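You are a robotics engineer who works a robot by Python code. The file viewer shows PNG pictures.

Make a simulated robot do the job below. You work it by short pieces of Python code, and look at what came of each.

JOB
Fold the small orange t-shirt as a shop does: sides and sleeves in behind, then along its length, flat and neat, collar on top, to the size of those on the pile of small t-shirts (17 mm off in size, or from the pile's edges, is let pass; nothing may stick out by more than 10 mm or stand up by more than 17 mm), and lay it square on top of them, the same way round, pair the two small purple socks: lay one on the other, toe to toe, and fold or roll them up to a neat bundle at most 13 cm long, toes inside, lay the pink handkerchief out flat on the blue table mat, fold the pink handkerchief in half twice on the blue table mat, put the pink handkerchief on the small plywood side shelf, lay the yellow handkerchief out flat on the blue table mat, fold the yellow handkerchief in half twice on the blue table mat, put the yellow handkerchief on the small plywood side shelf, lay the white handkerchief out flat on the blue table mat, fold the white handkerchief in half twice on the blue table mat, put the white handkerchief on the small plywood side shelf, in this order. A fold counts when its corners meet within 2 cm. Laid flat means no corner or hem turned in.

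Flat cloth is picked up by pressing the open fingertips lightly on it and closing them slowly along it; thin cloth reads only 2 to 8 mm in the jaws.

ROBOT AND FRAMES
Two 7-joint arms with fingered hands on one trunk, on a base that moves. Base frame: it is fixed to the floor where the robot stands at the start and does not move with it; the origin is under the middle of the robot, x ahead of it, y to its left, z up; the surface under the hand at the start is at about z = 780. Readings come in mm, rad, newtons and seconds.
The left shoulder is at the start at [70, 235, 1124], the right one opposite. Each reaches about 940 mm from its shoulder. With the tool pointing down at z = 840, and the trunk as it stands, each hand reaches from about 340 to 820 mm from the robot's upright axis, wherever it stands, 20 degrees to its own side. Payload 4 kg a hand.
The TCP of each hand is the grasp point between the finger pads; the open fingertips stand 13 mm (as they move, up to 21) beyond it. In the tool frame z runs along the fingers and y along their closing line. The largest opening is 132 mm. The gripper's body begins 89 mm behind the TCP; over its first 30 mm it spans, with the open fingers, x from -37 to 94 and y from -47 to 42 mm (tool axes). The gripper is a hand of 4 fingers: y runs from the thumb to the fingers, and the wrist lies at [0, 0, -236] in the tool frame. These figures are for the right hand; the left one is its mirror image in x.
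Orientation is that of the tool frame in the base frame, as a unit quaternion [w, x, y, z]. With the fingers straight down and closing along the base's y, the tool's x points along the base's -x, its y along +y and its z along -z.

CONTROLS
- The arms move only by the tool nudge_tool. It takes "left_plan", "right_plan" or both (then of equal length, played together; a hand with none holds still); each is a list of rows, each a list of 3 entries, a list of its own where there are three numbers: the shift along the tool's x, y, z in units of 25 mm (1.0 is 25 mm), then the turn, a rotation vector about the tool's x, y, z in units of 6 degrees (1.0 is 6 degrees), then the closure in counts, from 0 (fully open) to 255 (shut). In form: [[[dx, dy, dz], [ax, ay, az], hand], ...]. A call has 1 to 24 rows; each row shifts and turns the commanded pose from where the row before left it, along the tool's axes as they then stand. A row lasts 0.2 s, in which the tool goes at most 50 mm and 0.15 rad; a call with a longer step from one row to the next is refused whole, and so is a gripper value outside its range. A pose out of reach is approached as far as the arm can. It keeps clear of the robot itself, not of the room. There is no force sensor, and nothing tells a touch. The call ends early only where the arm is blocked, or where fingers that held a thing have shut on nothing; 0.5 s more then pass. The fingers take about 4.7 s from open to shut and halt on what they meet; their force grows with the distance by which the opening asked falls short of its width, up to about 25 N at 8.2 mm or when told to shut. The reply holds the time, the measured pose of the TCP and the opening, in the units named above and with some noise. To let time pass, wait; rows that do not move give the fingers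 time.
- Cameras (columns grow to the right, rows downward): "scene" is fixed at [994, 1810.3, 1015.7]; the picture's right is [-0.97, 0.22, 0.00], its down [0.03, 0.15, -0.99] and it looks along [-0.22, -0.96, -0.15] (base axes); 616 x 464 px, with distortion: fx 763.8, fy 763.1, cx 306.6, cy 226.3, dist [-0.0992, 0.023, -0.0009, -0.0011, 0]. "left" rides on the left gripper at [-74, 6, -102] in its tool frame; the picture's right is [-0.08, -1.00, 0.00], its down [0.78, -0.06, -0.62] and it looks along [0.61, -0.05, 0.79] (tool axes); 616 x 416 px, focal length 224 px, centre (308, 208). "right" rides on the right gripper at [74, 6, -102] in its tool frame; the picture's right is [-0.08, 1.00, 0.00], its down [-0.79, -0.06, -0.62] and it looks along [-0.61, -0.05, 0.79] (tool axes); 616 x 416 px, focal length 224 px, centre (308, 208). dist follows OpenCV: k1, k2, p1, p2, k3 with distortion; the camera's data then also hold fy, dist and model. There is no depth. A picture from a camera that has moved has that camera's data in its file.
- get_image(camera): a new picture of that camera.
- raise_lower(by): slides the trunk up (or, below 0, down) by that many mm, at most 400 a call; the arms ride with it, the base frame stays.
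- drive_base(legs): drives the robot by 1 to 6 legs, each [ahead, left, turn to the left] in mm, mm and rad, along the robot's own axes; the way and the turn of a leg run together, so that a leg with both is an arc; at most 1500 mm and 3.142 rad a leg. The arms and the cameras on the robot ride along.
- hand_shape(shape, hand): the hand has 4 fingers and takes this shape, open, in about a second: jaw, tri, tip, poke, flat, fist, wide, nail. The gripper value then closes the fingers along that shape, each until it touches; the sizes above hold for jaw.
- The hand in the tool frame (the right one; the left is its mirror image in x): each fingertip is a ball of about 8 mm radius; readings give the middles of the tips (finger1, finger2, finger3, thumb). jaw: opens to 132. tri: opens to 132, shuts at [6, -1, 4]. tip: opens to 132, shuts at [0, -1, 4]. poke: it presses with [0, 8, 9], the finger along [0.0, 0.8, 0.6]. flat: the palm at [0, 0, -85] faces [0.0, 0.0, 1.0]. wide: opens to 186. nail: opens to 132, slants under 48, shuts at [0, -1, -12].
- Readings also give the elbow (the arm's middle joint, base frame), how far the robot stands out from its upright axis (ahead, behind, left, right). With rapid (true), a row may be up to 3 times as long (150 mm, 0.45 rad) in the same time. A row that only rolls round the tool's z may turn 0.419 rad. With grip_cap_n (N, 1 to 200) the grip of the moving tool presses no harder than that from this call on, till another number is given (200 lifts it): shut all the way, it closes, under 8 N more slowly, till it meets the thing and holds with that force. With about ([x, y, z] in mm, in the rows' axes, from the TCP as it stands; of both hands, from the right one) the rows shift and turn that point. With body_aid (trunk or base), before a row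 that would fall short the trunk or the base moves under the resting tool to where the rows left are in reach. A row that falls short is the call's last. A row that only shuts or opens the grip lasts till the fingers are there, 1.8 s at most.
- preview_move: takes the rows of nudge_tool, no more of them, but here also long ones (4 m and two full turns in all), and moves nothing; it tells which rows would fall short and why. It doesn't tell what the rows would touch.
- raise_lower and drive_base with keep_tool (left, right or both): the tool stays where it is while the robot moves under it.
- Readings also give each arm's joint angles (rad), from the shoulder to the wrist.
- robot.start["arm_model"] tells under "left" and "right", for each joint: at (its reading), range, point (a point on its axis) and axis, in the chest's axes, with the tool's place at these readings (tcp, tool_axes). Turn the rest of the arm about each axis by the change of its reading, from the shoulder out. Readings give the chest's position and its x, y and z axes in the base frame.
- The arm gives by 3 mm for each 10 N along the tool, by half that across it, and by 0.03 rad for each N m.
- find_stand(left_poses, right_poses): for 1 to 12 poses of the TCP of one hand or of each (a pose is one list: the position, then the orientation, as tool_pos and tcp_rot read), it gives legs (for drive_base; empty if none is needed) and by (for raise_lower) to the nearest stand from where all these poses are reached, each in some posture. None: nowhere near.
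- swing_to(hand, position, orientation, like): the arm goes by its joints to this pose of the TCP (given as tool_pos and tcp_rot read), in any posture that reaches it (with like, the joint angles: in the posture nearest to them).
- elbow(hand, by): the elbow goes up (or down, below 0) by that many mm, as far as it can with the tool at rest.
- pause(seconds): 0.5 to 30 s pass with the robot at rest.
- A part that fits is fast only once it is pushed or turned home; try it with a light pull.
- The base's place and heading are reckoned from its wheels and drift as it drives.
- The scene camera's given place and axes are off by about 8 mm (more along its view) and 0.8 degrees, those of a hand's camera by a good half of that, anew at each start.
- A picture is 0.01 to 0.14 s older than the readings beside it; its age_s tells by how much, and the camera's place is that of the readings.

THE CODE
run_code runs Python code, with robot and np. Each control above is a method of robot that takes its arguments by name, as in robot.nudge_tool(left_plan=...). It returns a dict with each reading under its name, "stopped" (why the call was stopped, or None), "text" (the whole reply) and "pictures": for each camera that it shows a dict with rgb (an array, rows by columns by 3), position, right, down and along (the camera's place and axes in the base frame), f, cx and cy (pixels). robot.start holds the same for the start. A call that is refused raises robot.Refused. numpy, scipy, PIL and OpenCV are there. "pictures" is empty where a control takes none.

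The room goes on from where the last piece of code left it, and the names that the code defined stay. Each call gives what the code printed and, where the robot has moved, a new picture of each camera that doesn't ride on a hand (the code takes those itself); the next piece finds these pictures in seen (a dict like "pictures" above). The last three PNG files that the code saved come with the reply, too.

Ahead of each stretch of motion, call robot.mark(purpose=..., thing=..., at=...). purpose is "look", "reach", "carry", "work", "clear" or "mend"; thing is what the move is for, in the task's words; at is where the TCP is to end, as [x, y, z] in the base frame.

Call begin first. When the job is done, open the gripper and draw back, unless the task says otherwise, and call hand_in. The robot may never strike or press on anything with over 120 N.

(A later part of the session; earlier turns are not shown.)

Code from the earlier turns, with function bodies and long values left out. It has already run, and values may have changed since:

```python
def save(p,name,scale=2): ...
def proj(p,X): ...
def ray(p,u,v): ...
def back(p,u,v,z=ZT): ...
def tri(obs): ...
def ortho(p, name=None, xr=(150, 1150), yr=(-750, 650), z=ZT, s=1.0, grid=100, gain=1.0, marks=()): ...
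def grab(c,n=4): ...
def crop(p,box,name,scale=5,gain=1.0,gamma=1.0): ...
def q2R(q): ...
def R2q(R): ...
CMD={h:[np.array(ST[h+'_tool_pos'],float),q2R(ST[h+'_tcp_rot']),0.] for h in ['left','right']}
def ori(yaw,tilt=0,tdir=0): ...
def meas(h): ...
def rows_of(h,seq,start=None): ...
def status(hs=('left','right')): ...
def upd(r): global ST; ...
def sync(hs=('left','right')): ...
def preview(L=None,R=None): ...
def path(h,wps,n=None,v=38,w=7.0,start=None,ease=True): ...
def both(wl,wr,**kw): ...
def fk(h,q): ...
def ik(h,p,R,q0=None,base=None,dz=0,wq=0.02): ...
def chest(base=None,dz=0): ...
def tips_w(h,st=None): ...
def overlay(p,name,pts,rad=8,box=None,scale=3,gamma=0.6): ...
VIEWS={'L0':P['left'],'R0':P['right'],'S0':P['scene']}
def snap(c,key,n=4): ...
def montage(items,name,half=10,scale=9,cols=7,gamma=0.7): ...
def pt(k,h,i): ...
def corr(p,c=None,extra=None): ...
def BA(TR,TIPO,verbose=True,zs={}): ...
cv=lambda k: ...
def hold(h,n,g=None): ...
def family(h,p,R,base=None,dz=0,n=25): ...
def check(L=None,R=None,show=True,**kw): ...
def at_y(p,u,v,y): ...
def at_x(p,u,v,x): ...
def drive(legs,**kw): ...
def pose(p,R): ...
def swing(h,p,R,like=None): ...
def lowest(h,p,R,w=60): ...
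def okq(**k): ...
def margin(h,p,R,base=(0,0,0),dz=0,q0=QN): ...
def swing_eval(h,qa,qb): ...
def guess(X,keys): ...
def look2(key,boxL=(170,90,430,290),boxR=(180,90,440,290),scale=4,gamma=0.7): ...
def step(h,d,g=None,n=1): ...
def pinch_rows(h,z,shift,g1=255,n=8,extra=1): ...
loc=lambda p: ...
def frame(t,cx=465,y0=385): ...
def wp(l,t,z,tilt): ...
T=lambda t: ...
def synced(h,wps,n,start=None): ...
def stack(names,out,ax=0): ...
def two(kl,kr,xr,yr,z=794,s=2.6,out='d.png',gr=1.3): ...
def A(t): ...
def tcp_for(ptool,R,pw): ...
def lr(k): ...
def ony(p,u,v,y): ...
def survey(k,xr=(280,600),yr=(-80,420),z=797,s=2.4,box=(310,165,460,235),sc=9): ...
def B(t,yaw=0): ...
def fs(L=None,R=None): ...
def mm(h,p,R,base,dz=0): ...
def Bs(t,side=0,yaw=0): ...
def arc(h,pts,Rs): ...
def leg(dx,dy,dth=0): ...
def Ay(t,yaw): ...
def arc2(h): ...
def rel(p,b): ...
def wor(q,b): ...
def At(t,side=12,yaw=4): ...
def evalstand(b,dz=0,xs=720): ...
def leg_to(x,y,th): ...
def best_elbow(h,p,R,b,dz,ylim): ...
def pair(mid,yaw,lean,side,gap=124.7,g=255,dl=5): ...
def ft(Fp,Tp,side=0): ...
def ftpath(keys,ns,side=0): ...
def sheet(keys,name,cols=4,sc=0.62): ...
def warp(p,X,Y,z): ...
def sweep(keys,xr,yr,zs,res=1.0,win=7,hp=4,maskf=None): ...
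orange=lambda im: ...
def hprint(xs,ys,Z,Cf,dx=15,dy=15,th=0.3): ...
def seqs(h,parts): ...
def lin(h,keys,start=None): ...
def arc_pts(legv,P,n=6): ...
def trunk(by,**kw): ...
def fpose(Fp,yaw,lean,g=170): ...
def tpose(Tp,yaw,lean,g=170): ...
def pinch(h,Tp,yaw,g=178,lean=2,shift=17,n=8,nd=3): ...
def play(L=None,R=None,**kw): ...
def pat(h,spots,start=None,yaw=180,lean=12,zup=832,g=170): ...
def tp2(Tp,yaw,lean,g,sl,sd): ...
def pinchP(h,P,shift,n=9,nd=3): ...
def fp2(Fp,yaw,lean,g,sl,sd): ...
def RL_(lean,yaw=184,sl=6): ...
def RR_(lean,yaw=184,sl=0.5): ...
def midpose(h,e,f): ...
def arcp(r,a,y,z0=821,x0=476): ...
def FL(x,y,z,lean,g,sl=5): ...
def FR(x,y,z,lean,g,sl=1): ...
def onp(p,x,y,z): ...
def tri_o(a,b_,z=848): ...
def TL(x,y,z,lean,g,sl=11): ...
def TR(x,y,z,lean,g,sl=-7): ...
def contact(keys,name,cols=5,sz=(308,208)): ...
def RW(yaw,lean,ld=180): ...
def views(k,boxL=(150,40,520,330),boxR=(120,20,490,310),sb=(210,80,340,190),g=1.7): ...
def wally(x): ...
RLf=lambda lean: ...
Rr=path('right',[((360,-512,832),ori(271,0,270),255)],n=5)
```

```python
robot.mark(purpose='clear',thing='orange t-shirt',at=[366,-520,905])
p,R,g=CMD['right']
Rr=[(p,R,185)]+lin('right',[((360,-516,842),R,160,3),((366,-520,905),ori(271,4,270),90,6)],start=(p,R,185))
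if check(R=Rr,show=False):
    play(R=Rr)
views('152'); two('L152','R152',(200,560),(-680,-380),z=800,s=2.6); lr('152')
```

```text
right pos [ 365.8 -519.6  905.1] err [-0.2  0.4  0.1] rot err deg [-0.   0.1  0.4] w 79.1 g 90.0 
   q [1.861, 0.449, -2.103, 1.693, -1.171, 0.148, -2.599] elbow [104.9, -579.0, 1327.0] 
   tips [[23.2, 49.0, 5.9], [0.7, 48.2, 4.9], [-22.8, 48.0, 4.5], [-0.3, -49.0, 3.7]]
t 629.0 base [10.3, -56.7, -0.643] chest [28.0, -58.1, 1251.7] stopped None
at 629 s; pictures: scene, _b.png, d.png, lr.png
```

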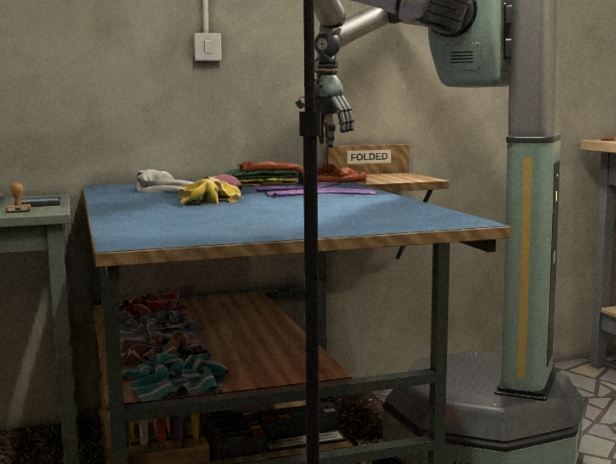

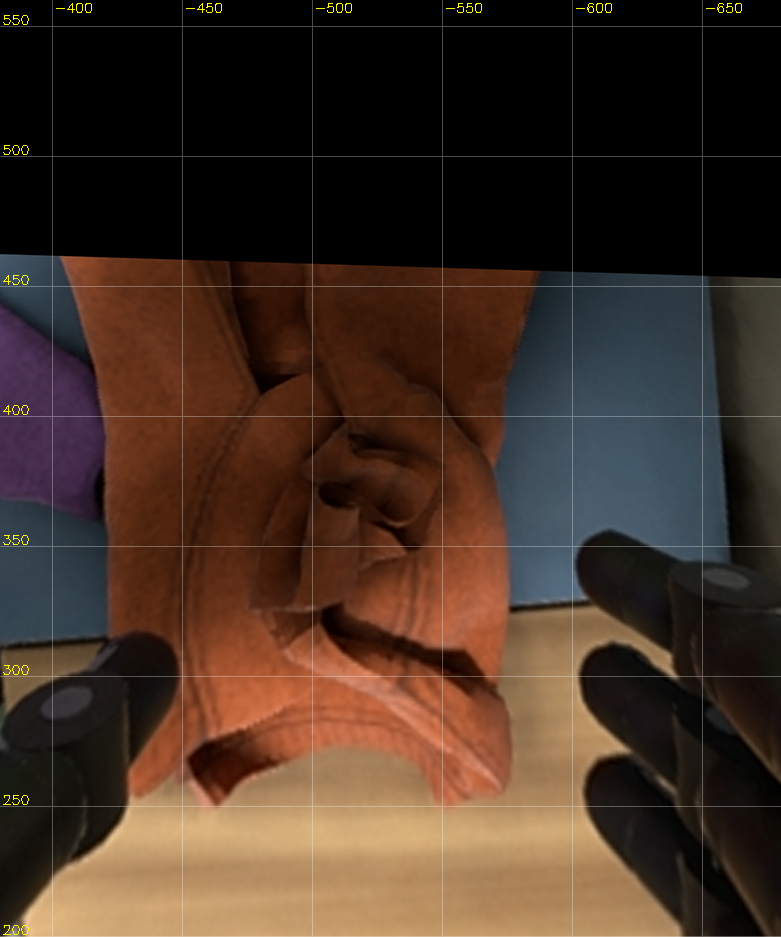

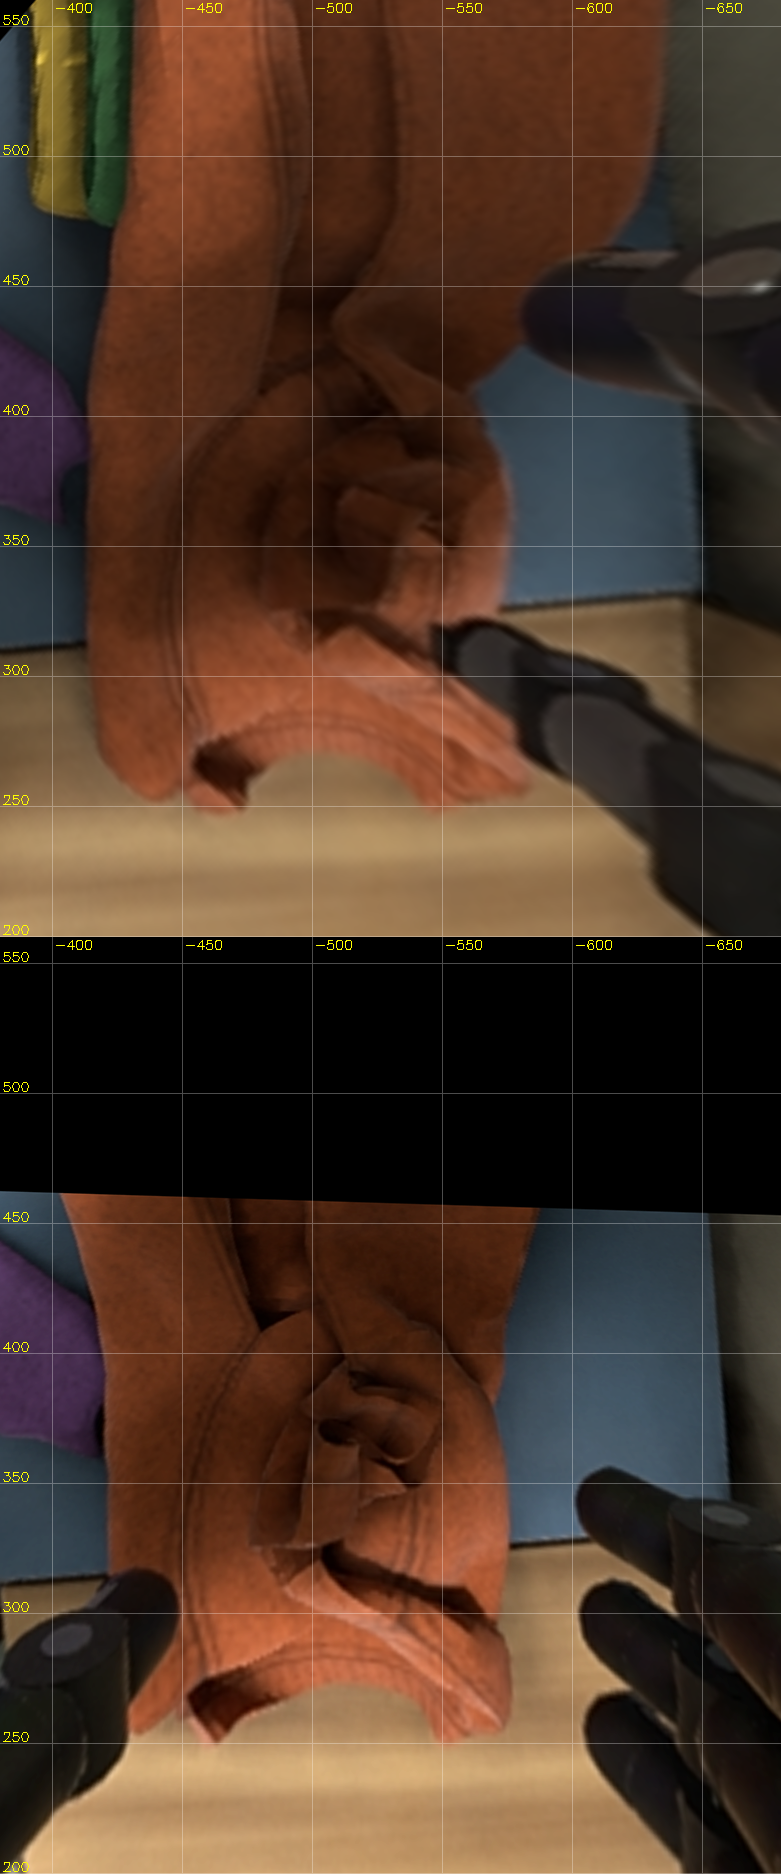

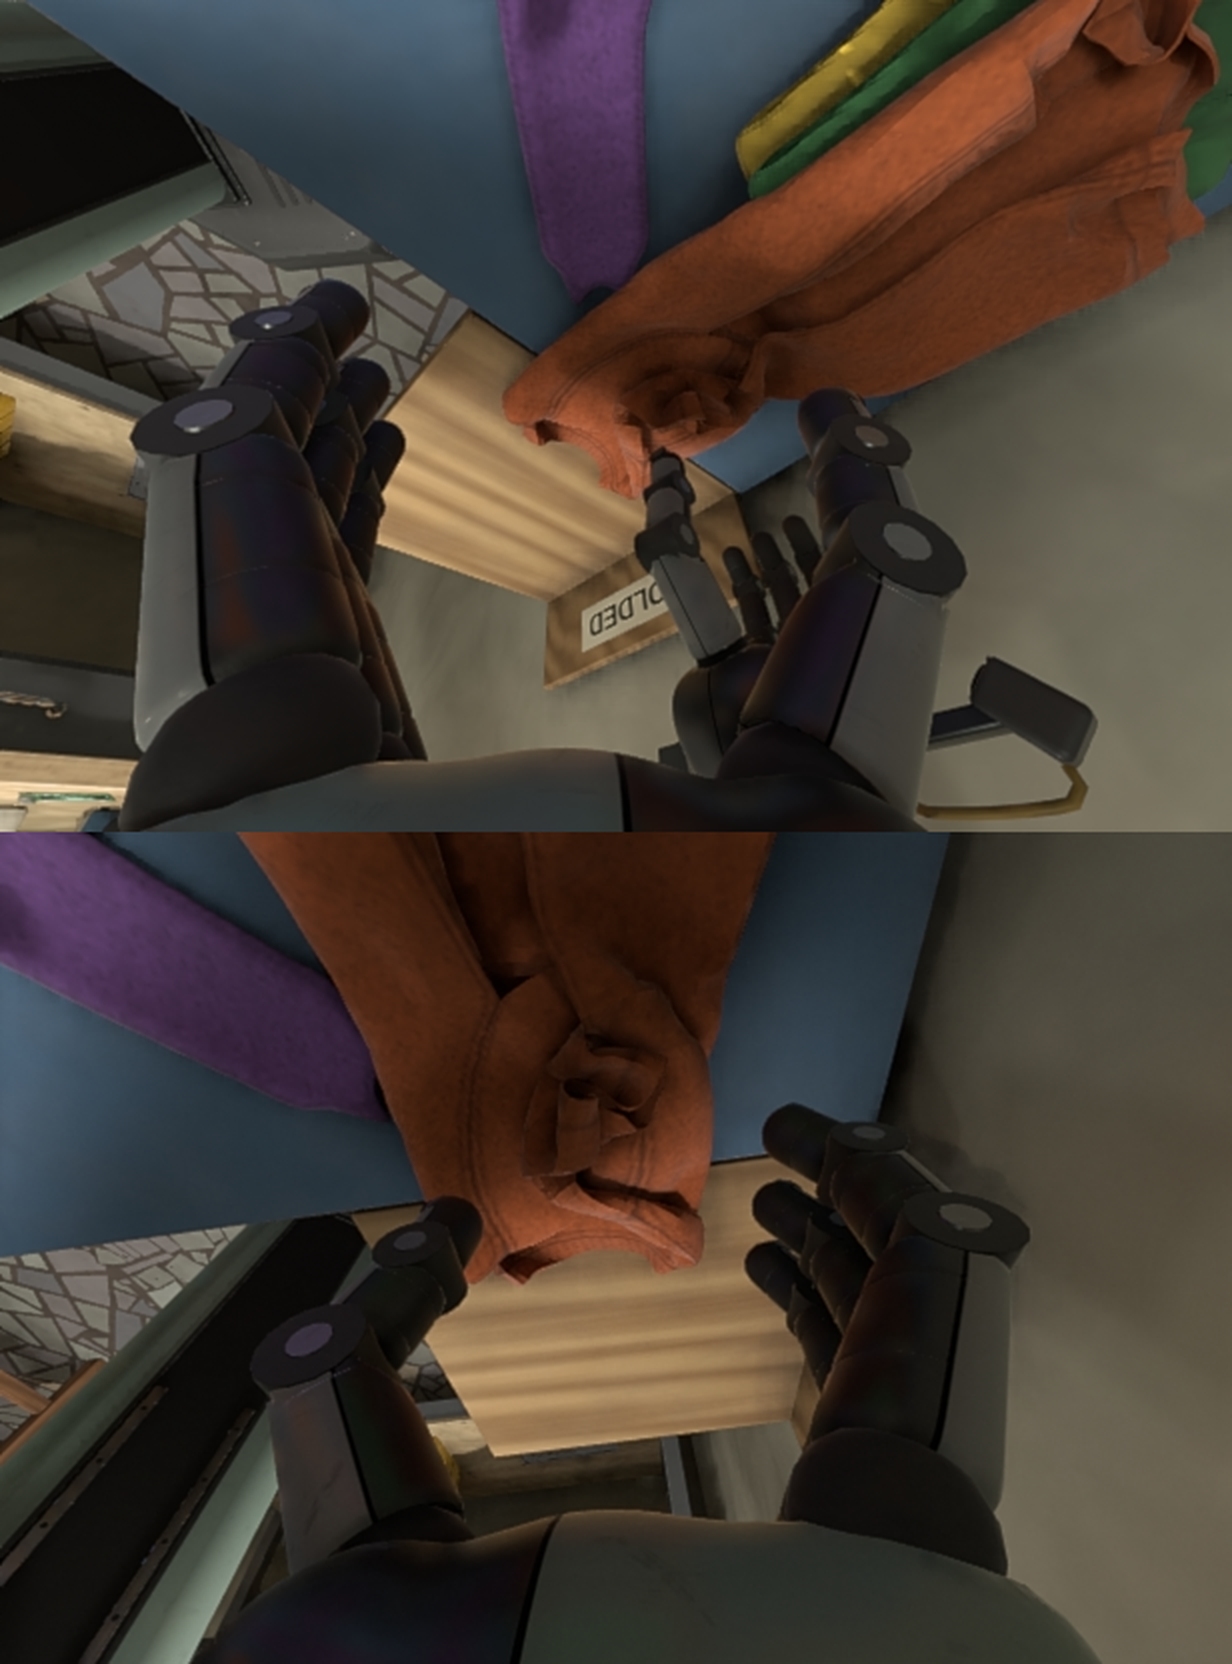

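```python
crop(VIEWS['R152'],(220,50,380,240),'r.png',scale=7,gain=2.6,gamma=0.8)
crop(VIEWS['L152'],(280,150,410,260),'l.png',scale=9,gain=2.2,gamma=0.8)
crop(VIEWS['S152'],(290,150,380,195),'s.png',scale=13,gamma=0.6)
```

```text
at 629 s; pictures: r.png, l.png, s.png
```

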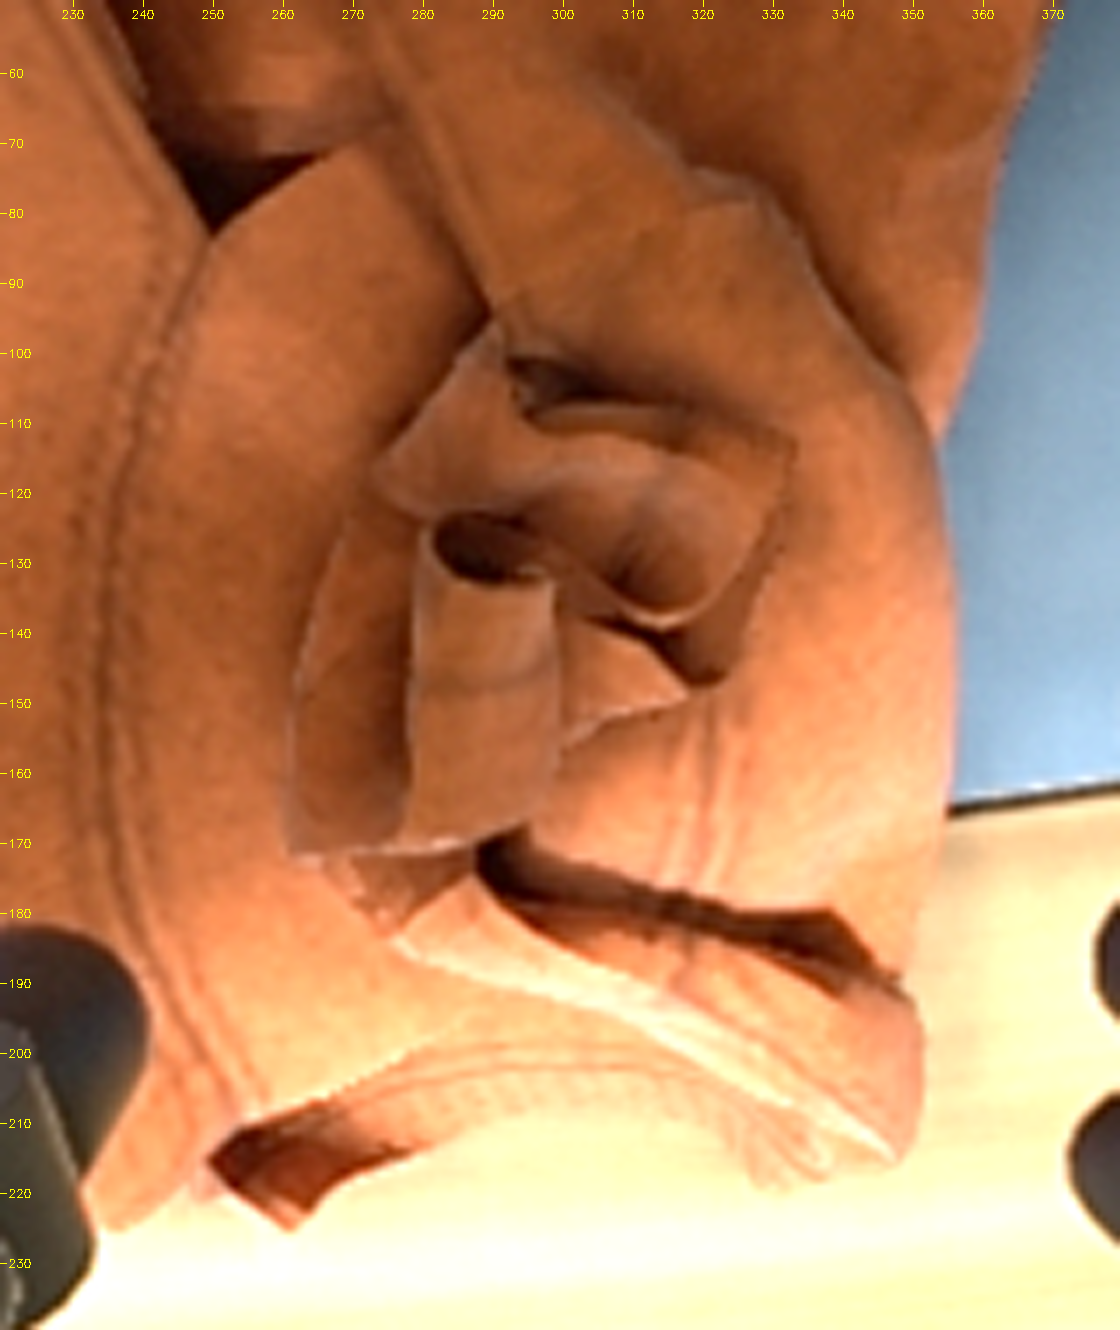

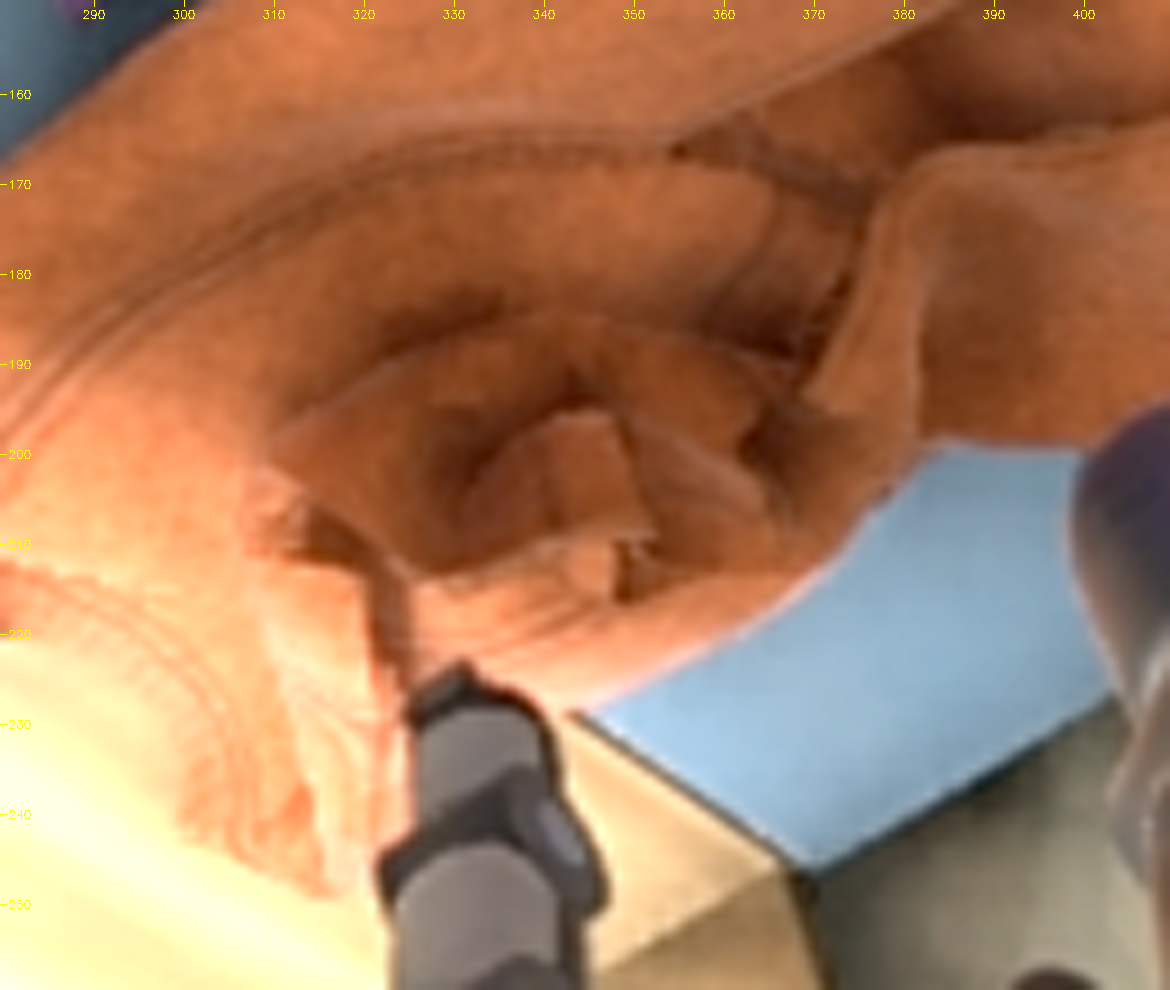

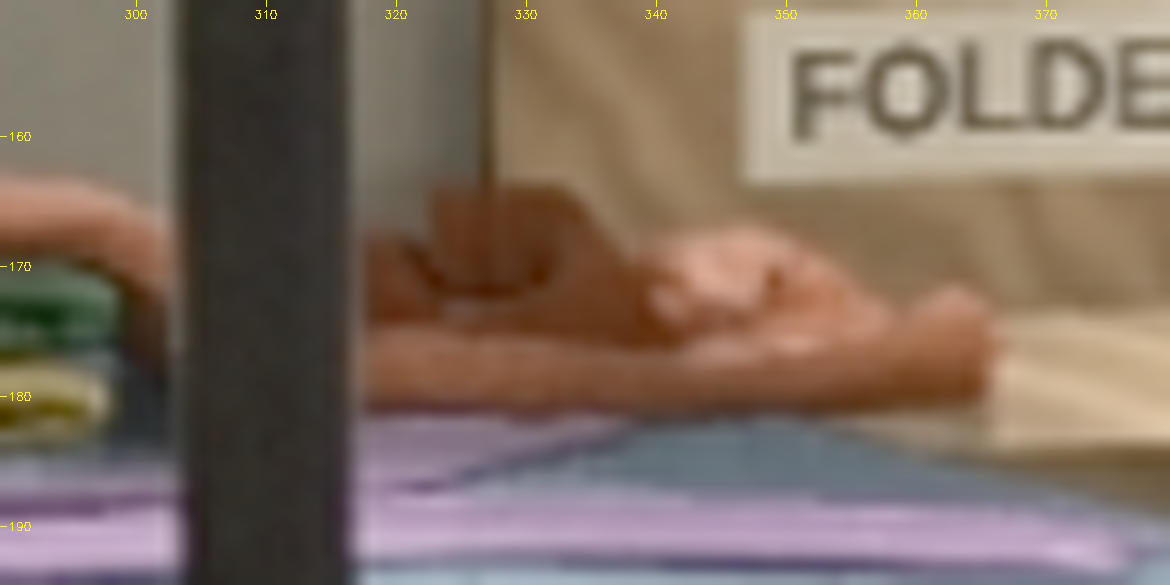

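```python
l,r=cv('L152'),cv('R152')
for nm,a,b in [('hem corner',(352,209),(298.5,131)),('hem edge left',(347.5,195.5),(280.5,128)),('stitch',(341,203),(289,147.5)),('near end of tube',(327,213),(290,169)),('loop near',(309.5,199),(261,171)),('armpit R',(369,194),(291,95)),('armpit L',(354.5,166.5),(250,83)),('under corner',(348,216),(318,148.5)),('shoulder R',(316,249),(347,216)),('underarm corner',(366,212),(333,112))]:
    print(nm,tri([(l,)+a,(r,)+b]))
```

```text
hem corner (array([ 374.6, -517.5,  828.1]), [array([ 0.8, -0.7]), array([0.1, 1.9])])
hem edge left (array([ 377.3, -502.4,  816.9]), [array([-0.7,  0.7]), array([-0.2, -1.7])])
stitch (array([ 361., -508.,  817.]), [array([-1.3,  1.5]), array([-0.4, -3.3])])
near end of tube (array([ 337.6, -507.2,  818.8]), [array([-0.2,  0.3]), array([-0.1, -0.6])])
loop near (array([ 330.6, -477.1,  806.2]), [array([-0.2,  0.2]), array([-0.1, -0.4])])
armpit R (array([ 403.5, -513.6,  825.4]), [array([-0.4,  0.3]), array([-0.1, -1. ])])
armpit L (array([ 408.7, -480.5,  800. ]), [array([-0.1,  0.1]), array([-0. , -0.3])])
under corner (array([ 356.6, -534.4,  819.1]), [array([-0.3,  0.3]), array([-0.1, -0.7])])
shoulder R (array([ 266.2, -569. ,  812.3]), [array([-0. ,  0.1]), array([-0. , -0.2])])
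underarm corner (array([ 383.8, -547.6,  817.5]), [array([ 1.4, -1.1]), array([-0.1,  3.4])])
at 629 s; pictures: none, as the robot has not moved
```

```python
robot.mark(purpose='reach',thing='orange t-shirt',at=[362,-500,824])
P=tpose((362,-484,819),271,7,172)
Pu=(P[0]+[0,0,25],P[1],172)
s=path('right',[Pu,P],n=6)
u=np.array([np.cos(np.radians(271)),np.sin(np.radians(271)),0])
e=tpose((362,-486,819),271,7,255)
s+=lin('right',[(e[0],e[1],255,8),(e[0],e[1],255,1)],start=s[-1])
if check(R=s,show=False):
    play(R=s)
views('153'); lr('153')
```

```text
right pos [ 361.9 -495.1  824.8] err [-0.3  0.1  0.8] rot err deg [-0.2 -0.   0.4] w 0.0 g 255.0 
   q [1.712, 0.368, -2.149, 1.681, -1.098, -0.033, -2.52] elbow [134.2, -568.1, 1278.9] 
   tips [[23.3, 1.8, 5.7], [-1.0, 8.4, 7.3], [-22.7, 2.4, 6.2], [0.1, -11.3, 4.8]]
t 632.5 base [10.3, -56.7, -0.643] chest [28.1, -58.0, 1251.7] stopped None
at 632 s; pictures: scene, r.png, s.png, lr.png
```

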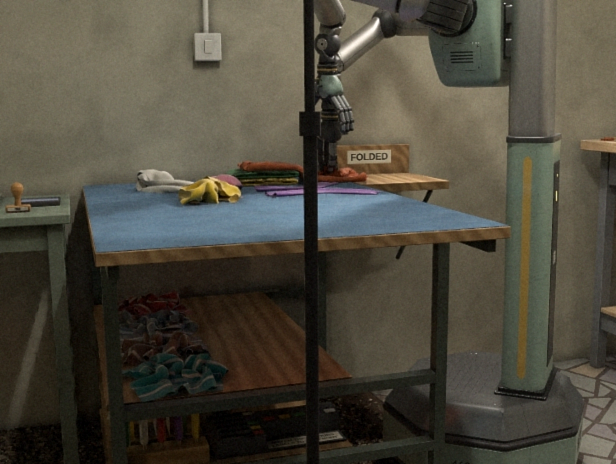

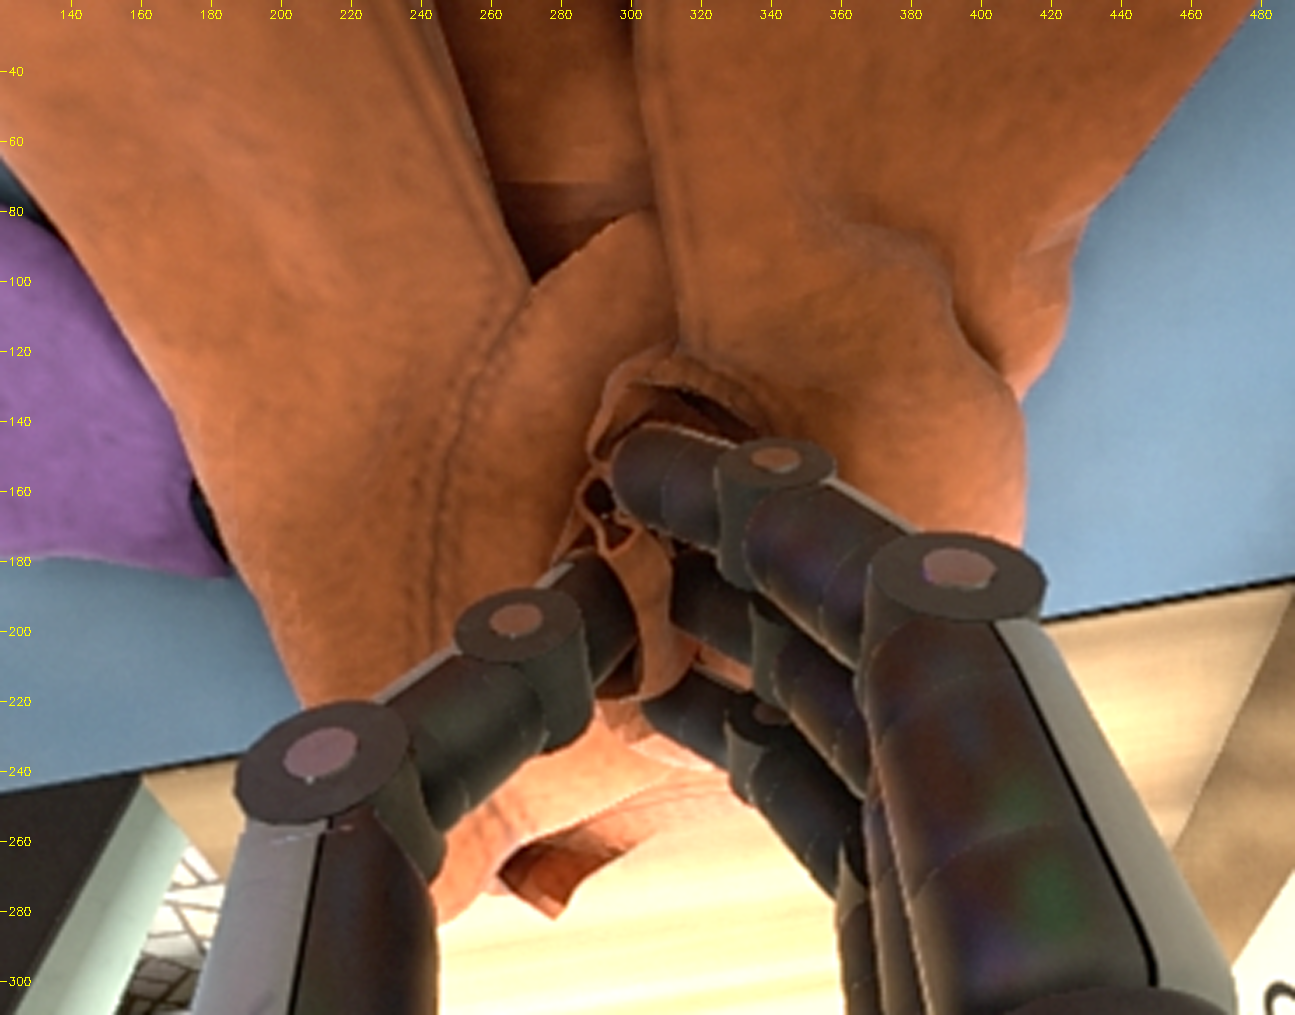

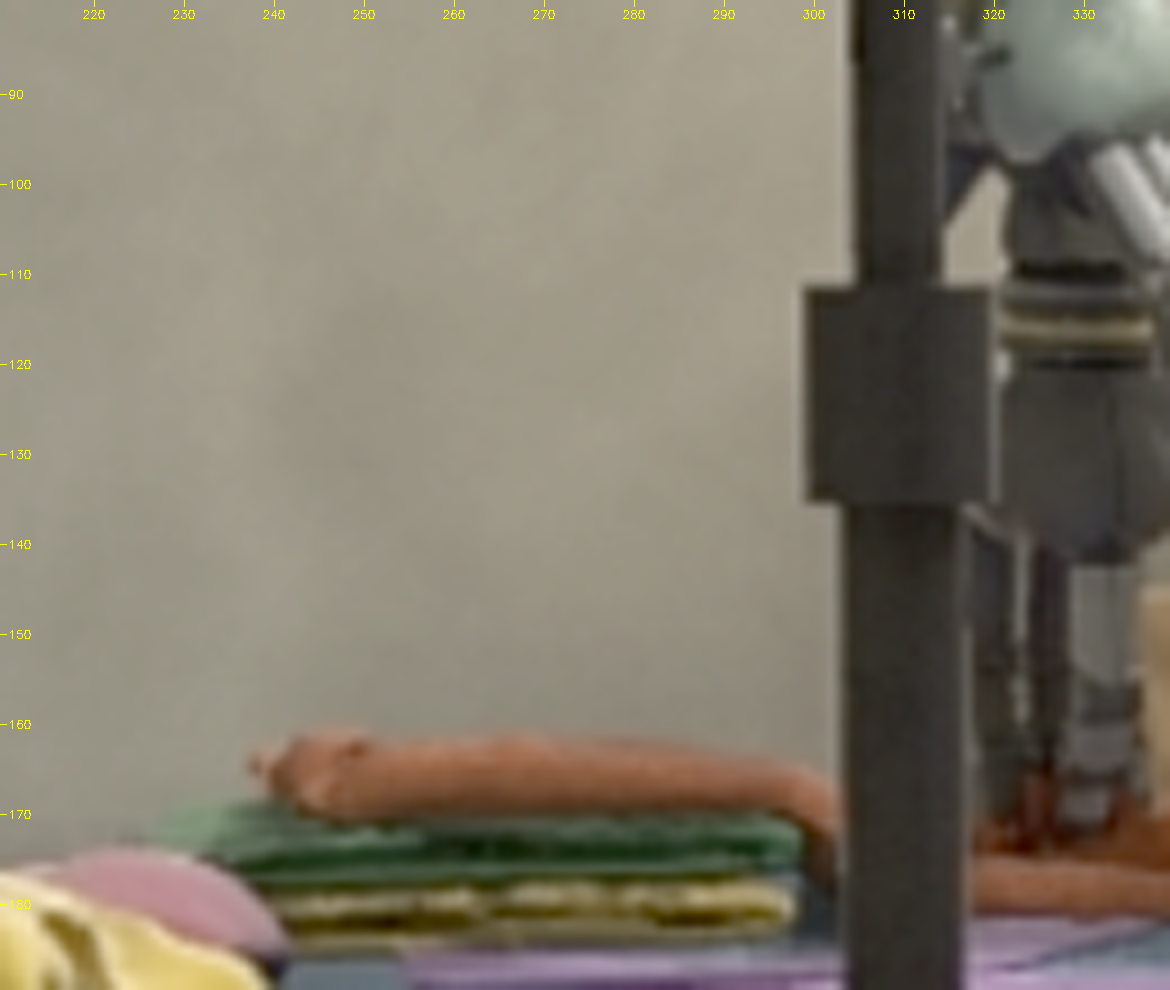

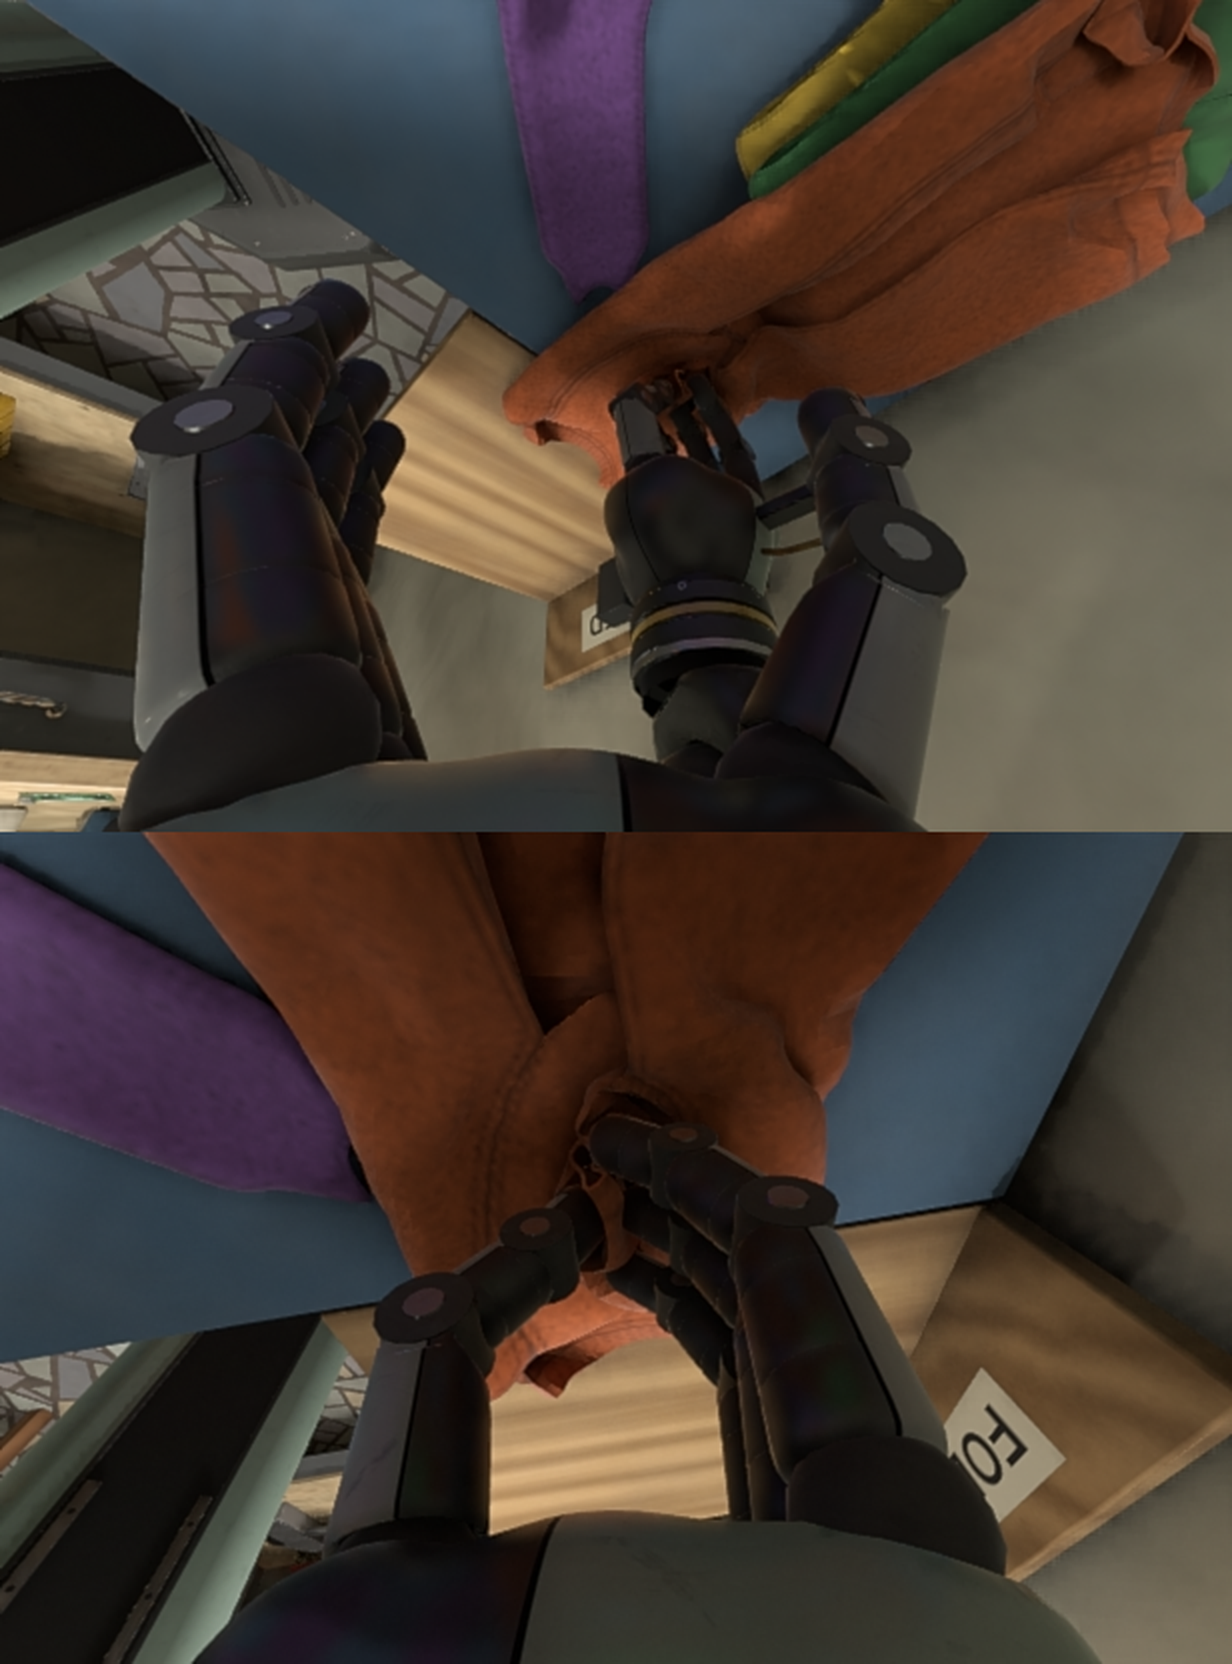

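```python
robot.mark(purpose='work',thing='orange t-shirt',at=[358,-456,828])
s=path('right',[((360,-476,836),ori(271,0,270),255),((358,-456,828),ori(271,8,90),255)],n=6)
if check(R=s,show=False):
    play(R=s)
views('154'); lr('154'); two('L154','R154',(200,560),(-680,-380),z=802,s=2.6)
```

```text
right pos [ 358.1 -456.   828.5] err [0.1 0.  0.5] rot err deg [ 0.1 -0.1  0.5] w 0.0 g 255 
   q [1.684, 0.457, -2.098, 1.674, -1.004, 0.169, -2.604] elbow [109.0, -586.1, 1270.0] 
   tips [[23.6, -11.6, -0.4], [-0.5, 13.9, 8.4], [-22.7, -11.0, -2.0], [0.1, -0.3, 0.7]]
t 634.1 base [10.3, -56.7, -0.643] chest [28.1, -58.1, 1251.5] stopped None
at 636 s; pictures: scene, _a.png, _b.png, d.png
```

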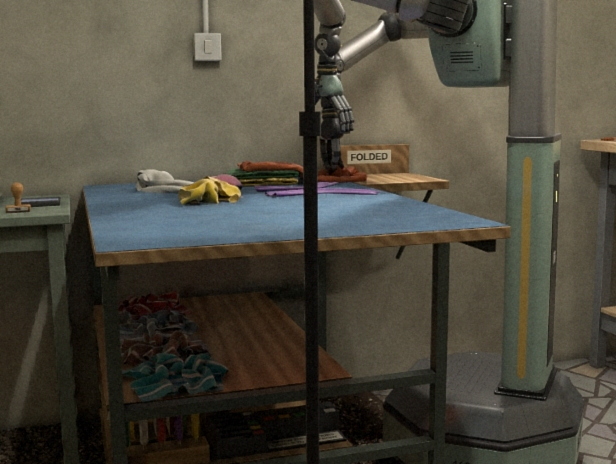

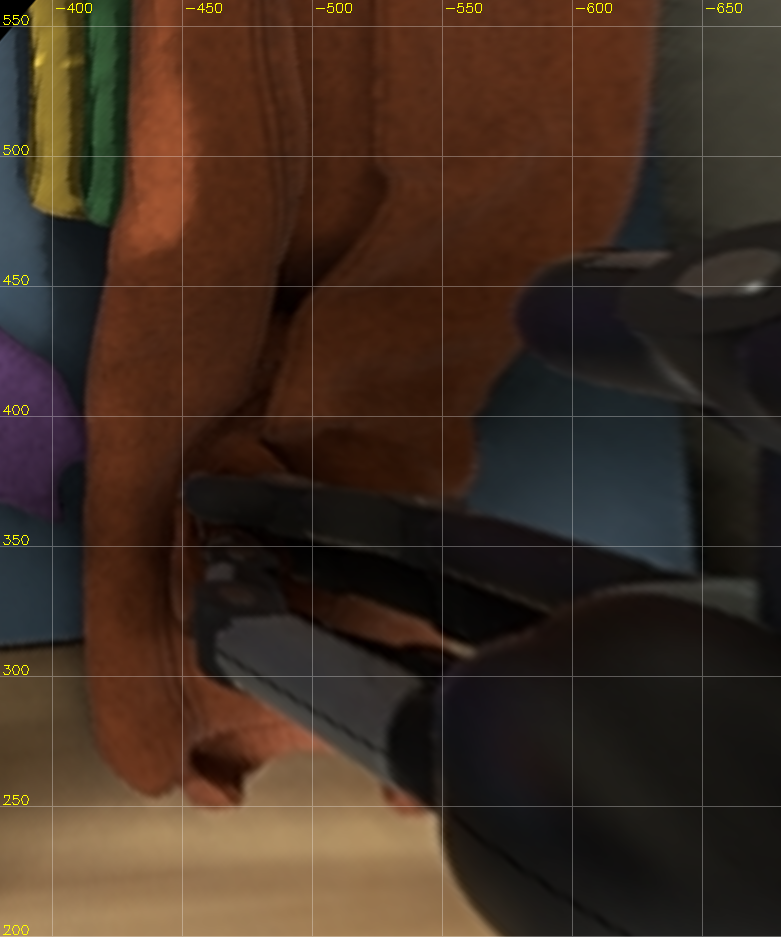

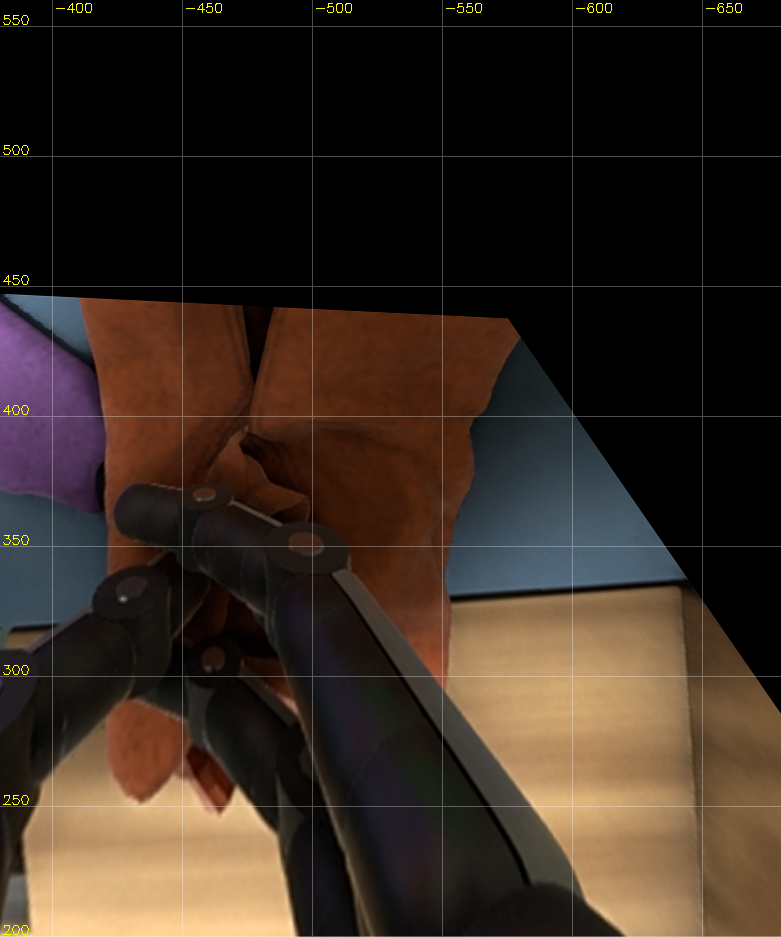

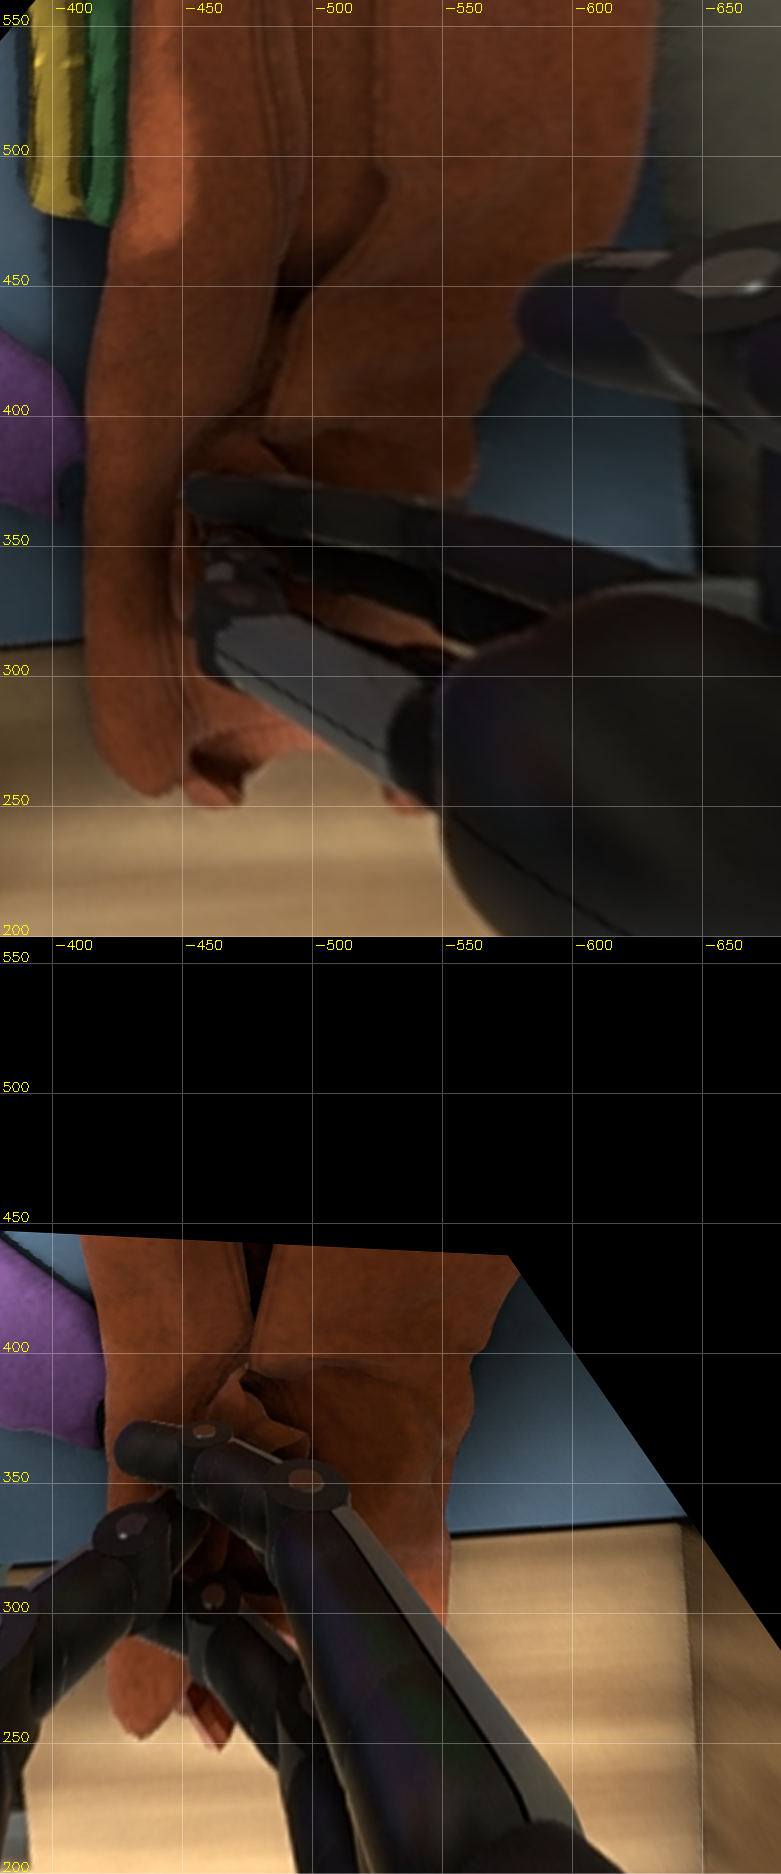

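```python
robot.mark(purpose='mend',thing='orange t-shirt',at=[356,-555,905])
s=path('right',[((356,-490,868),ori(271,0,270),255),((356,-555,905),ori(271,10,270),255)],n=8)
if check(R=s,show=False):
    play(R=s)
views('155'); lr('155')
```

```text
right pos [ 356.3 -555.   905.9] err [0.3 0.  0.9] rot err deg [0.  0.1 0.4] w 0.0 g 255 
   q [1.887, 0.459, -2.152, 1.705, -1.187, 0.07, -2.608] elbow [99.1, -579.9, 1333.0] 
   tips [[23.6, -11.6, -0.4], [-0.5, 13.9, 8.4], [-22.3, -11.3, -0.2], [0.1, -0.3, 0.7]]
t 637.7 base [10.3, -56.7, -0.643] chest [27.9, -58.1, 1251.5] stopped None
at 638 s; pictures: scene, r.png, s.png, lr.png
```

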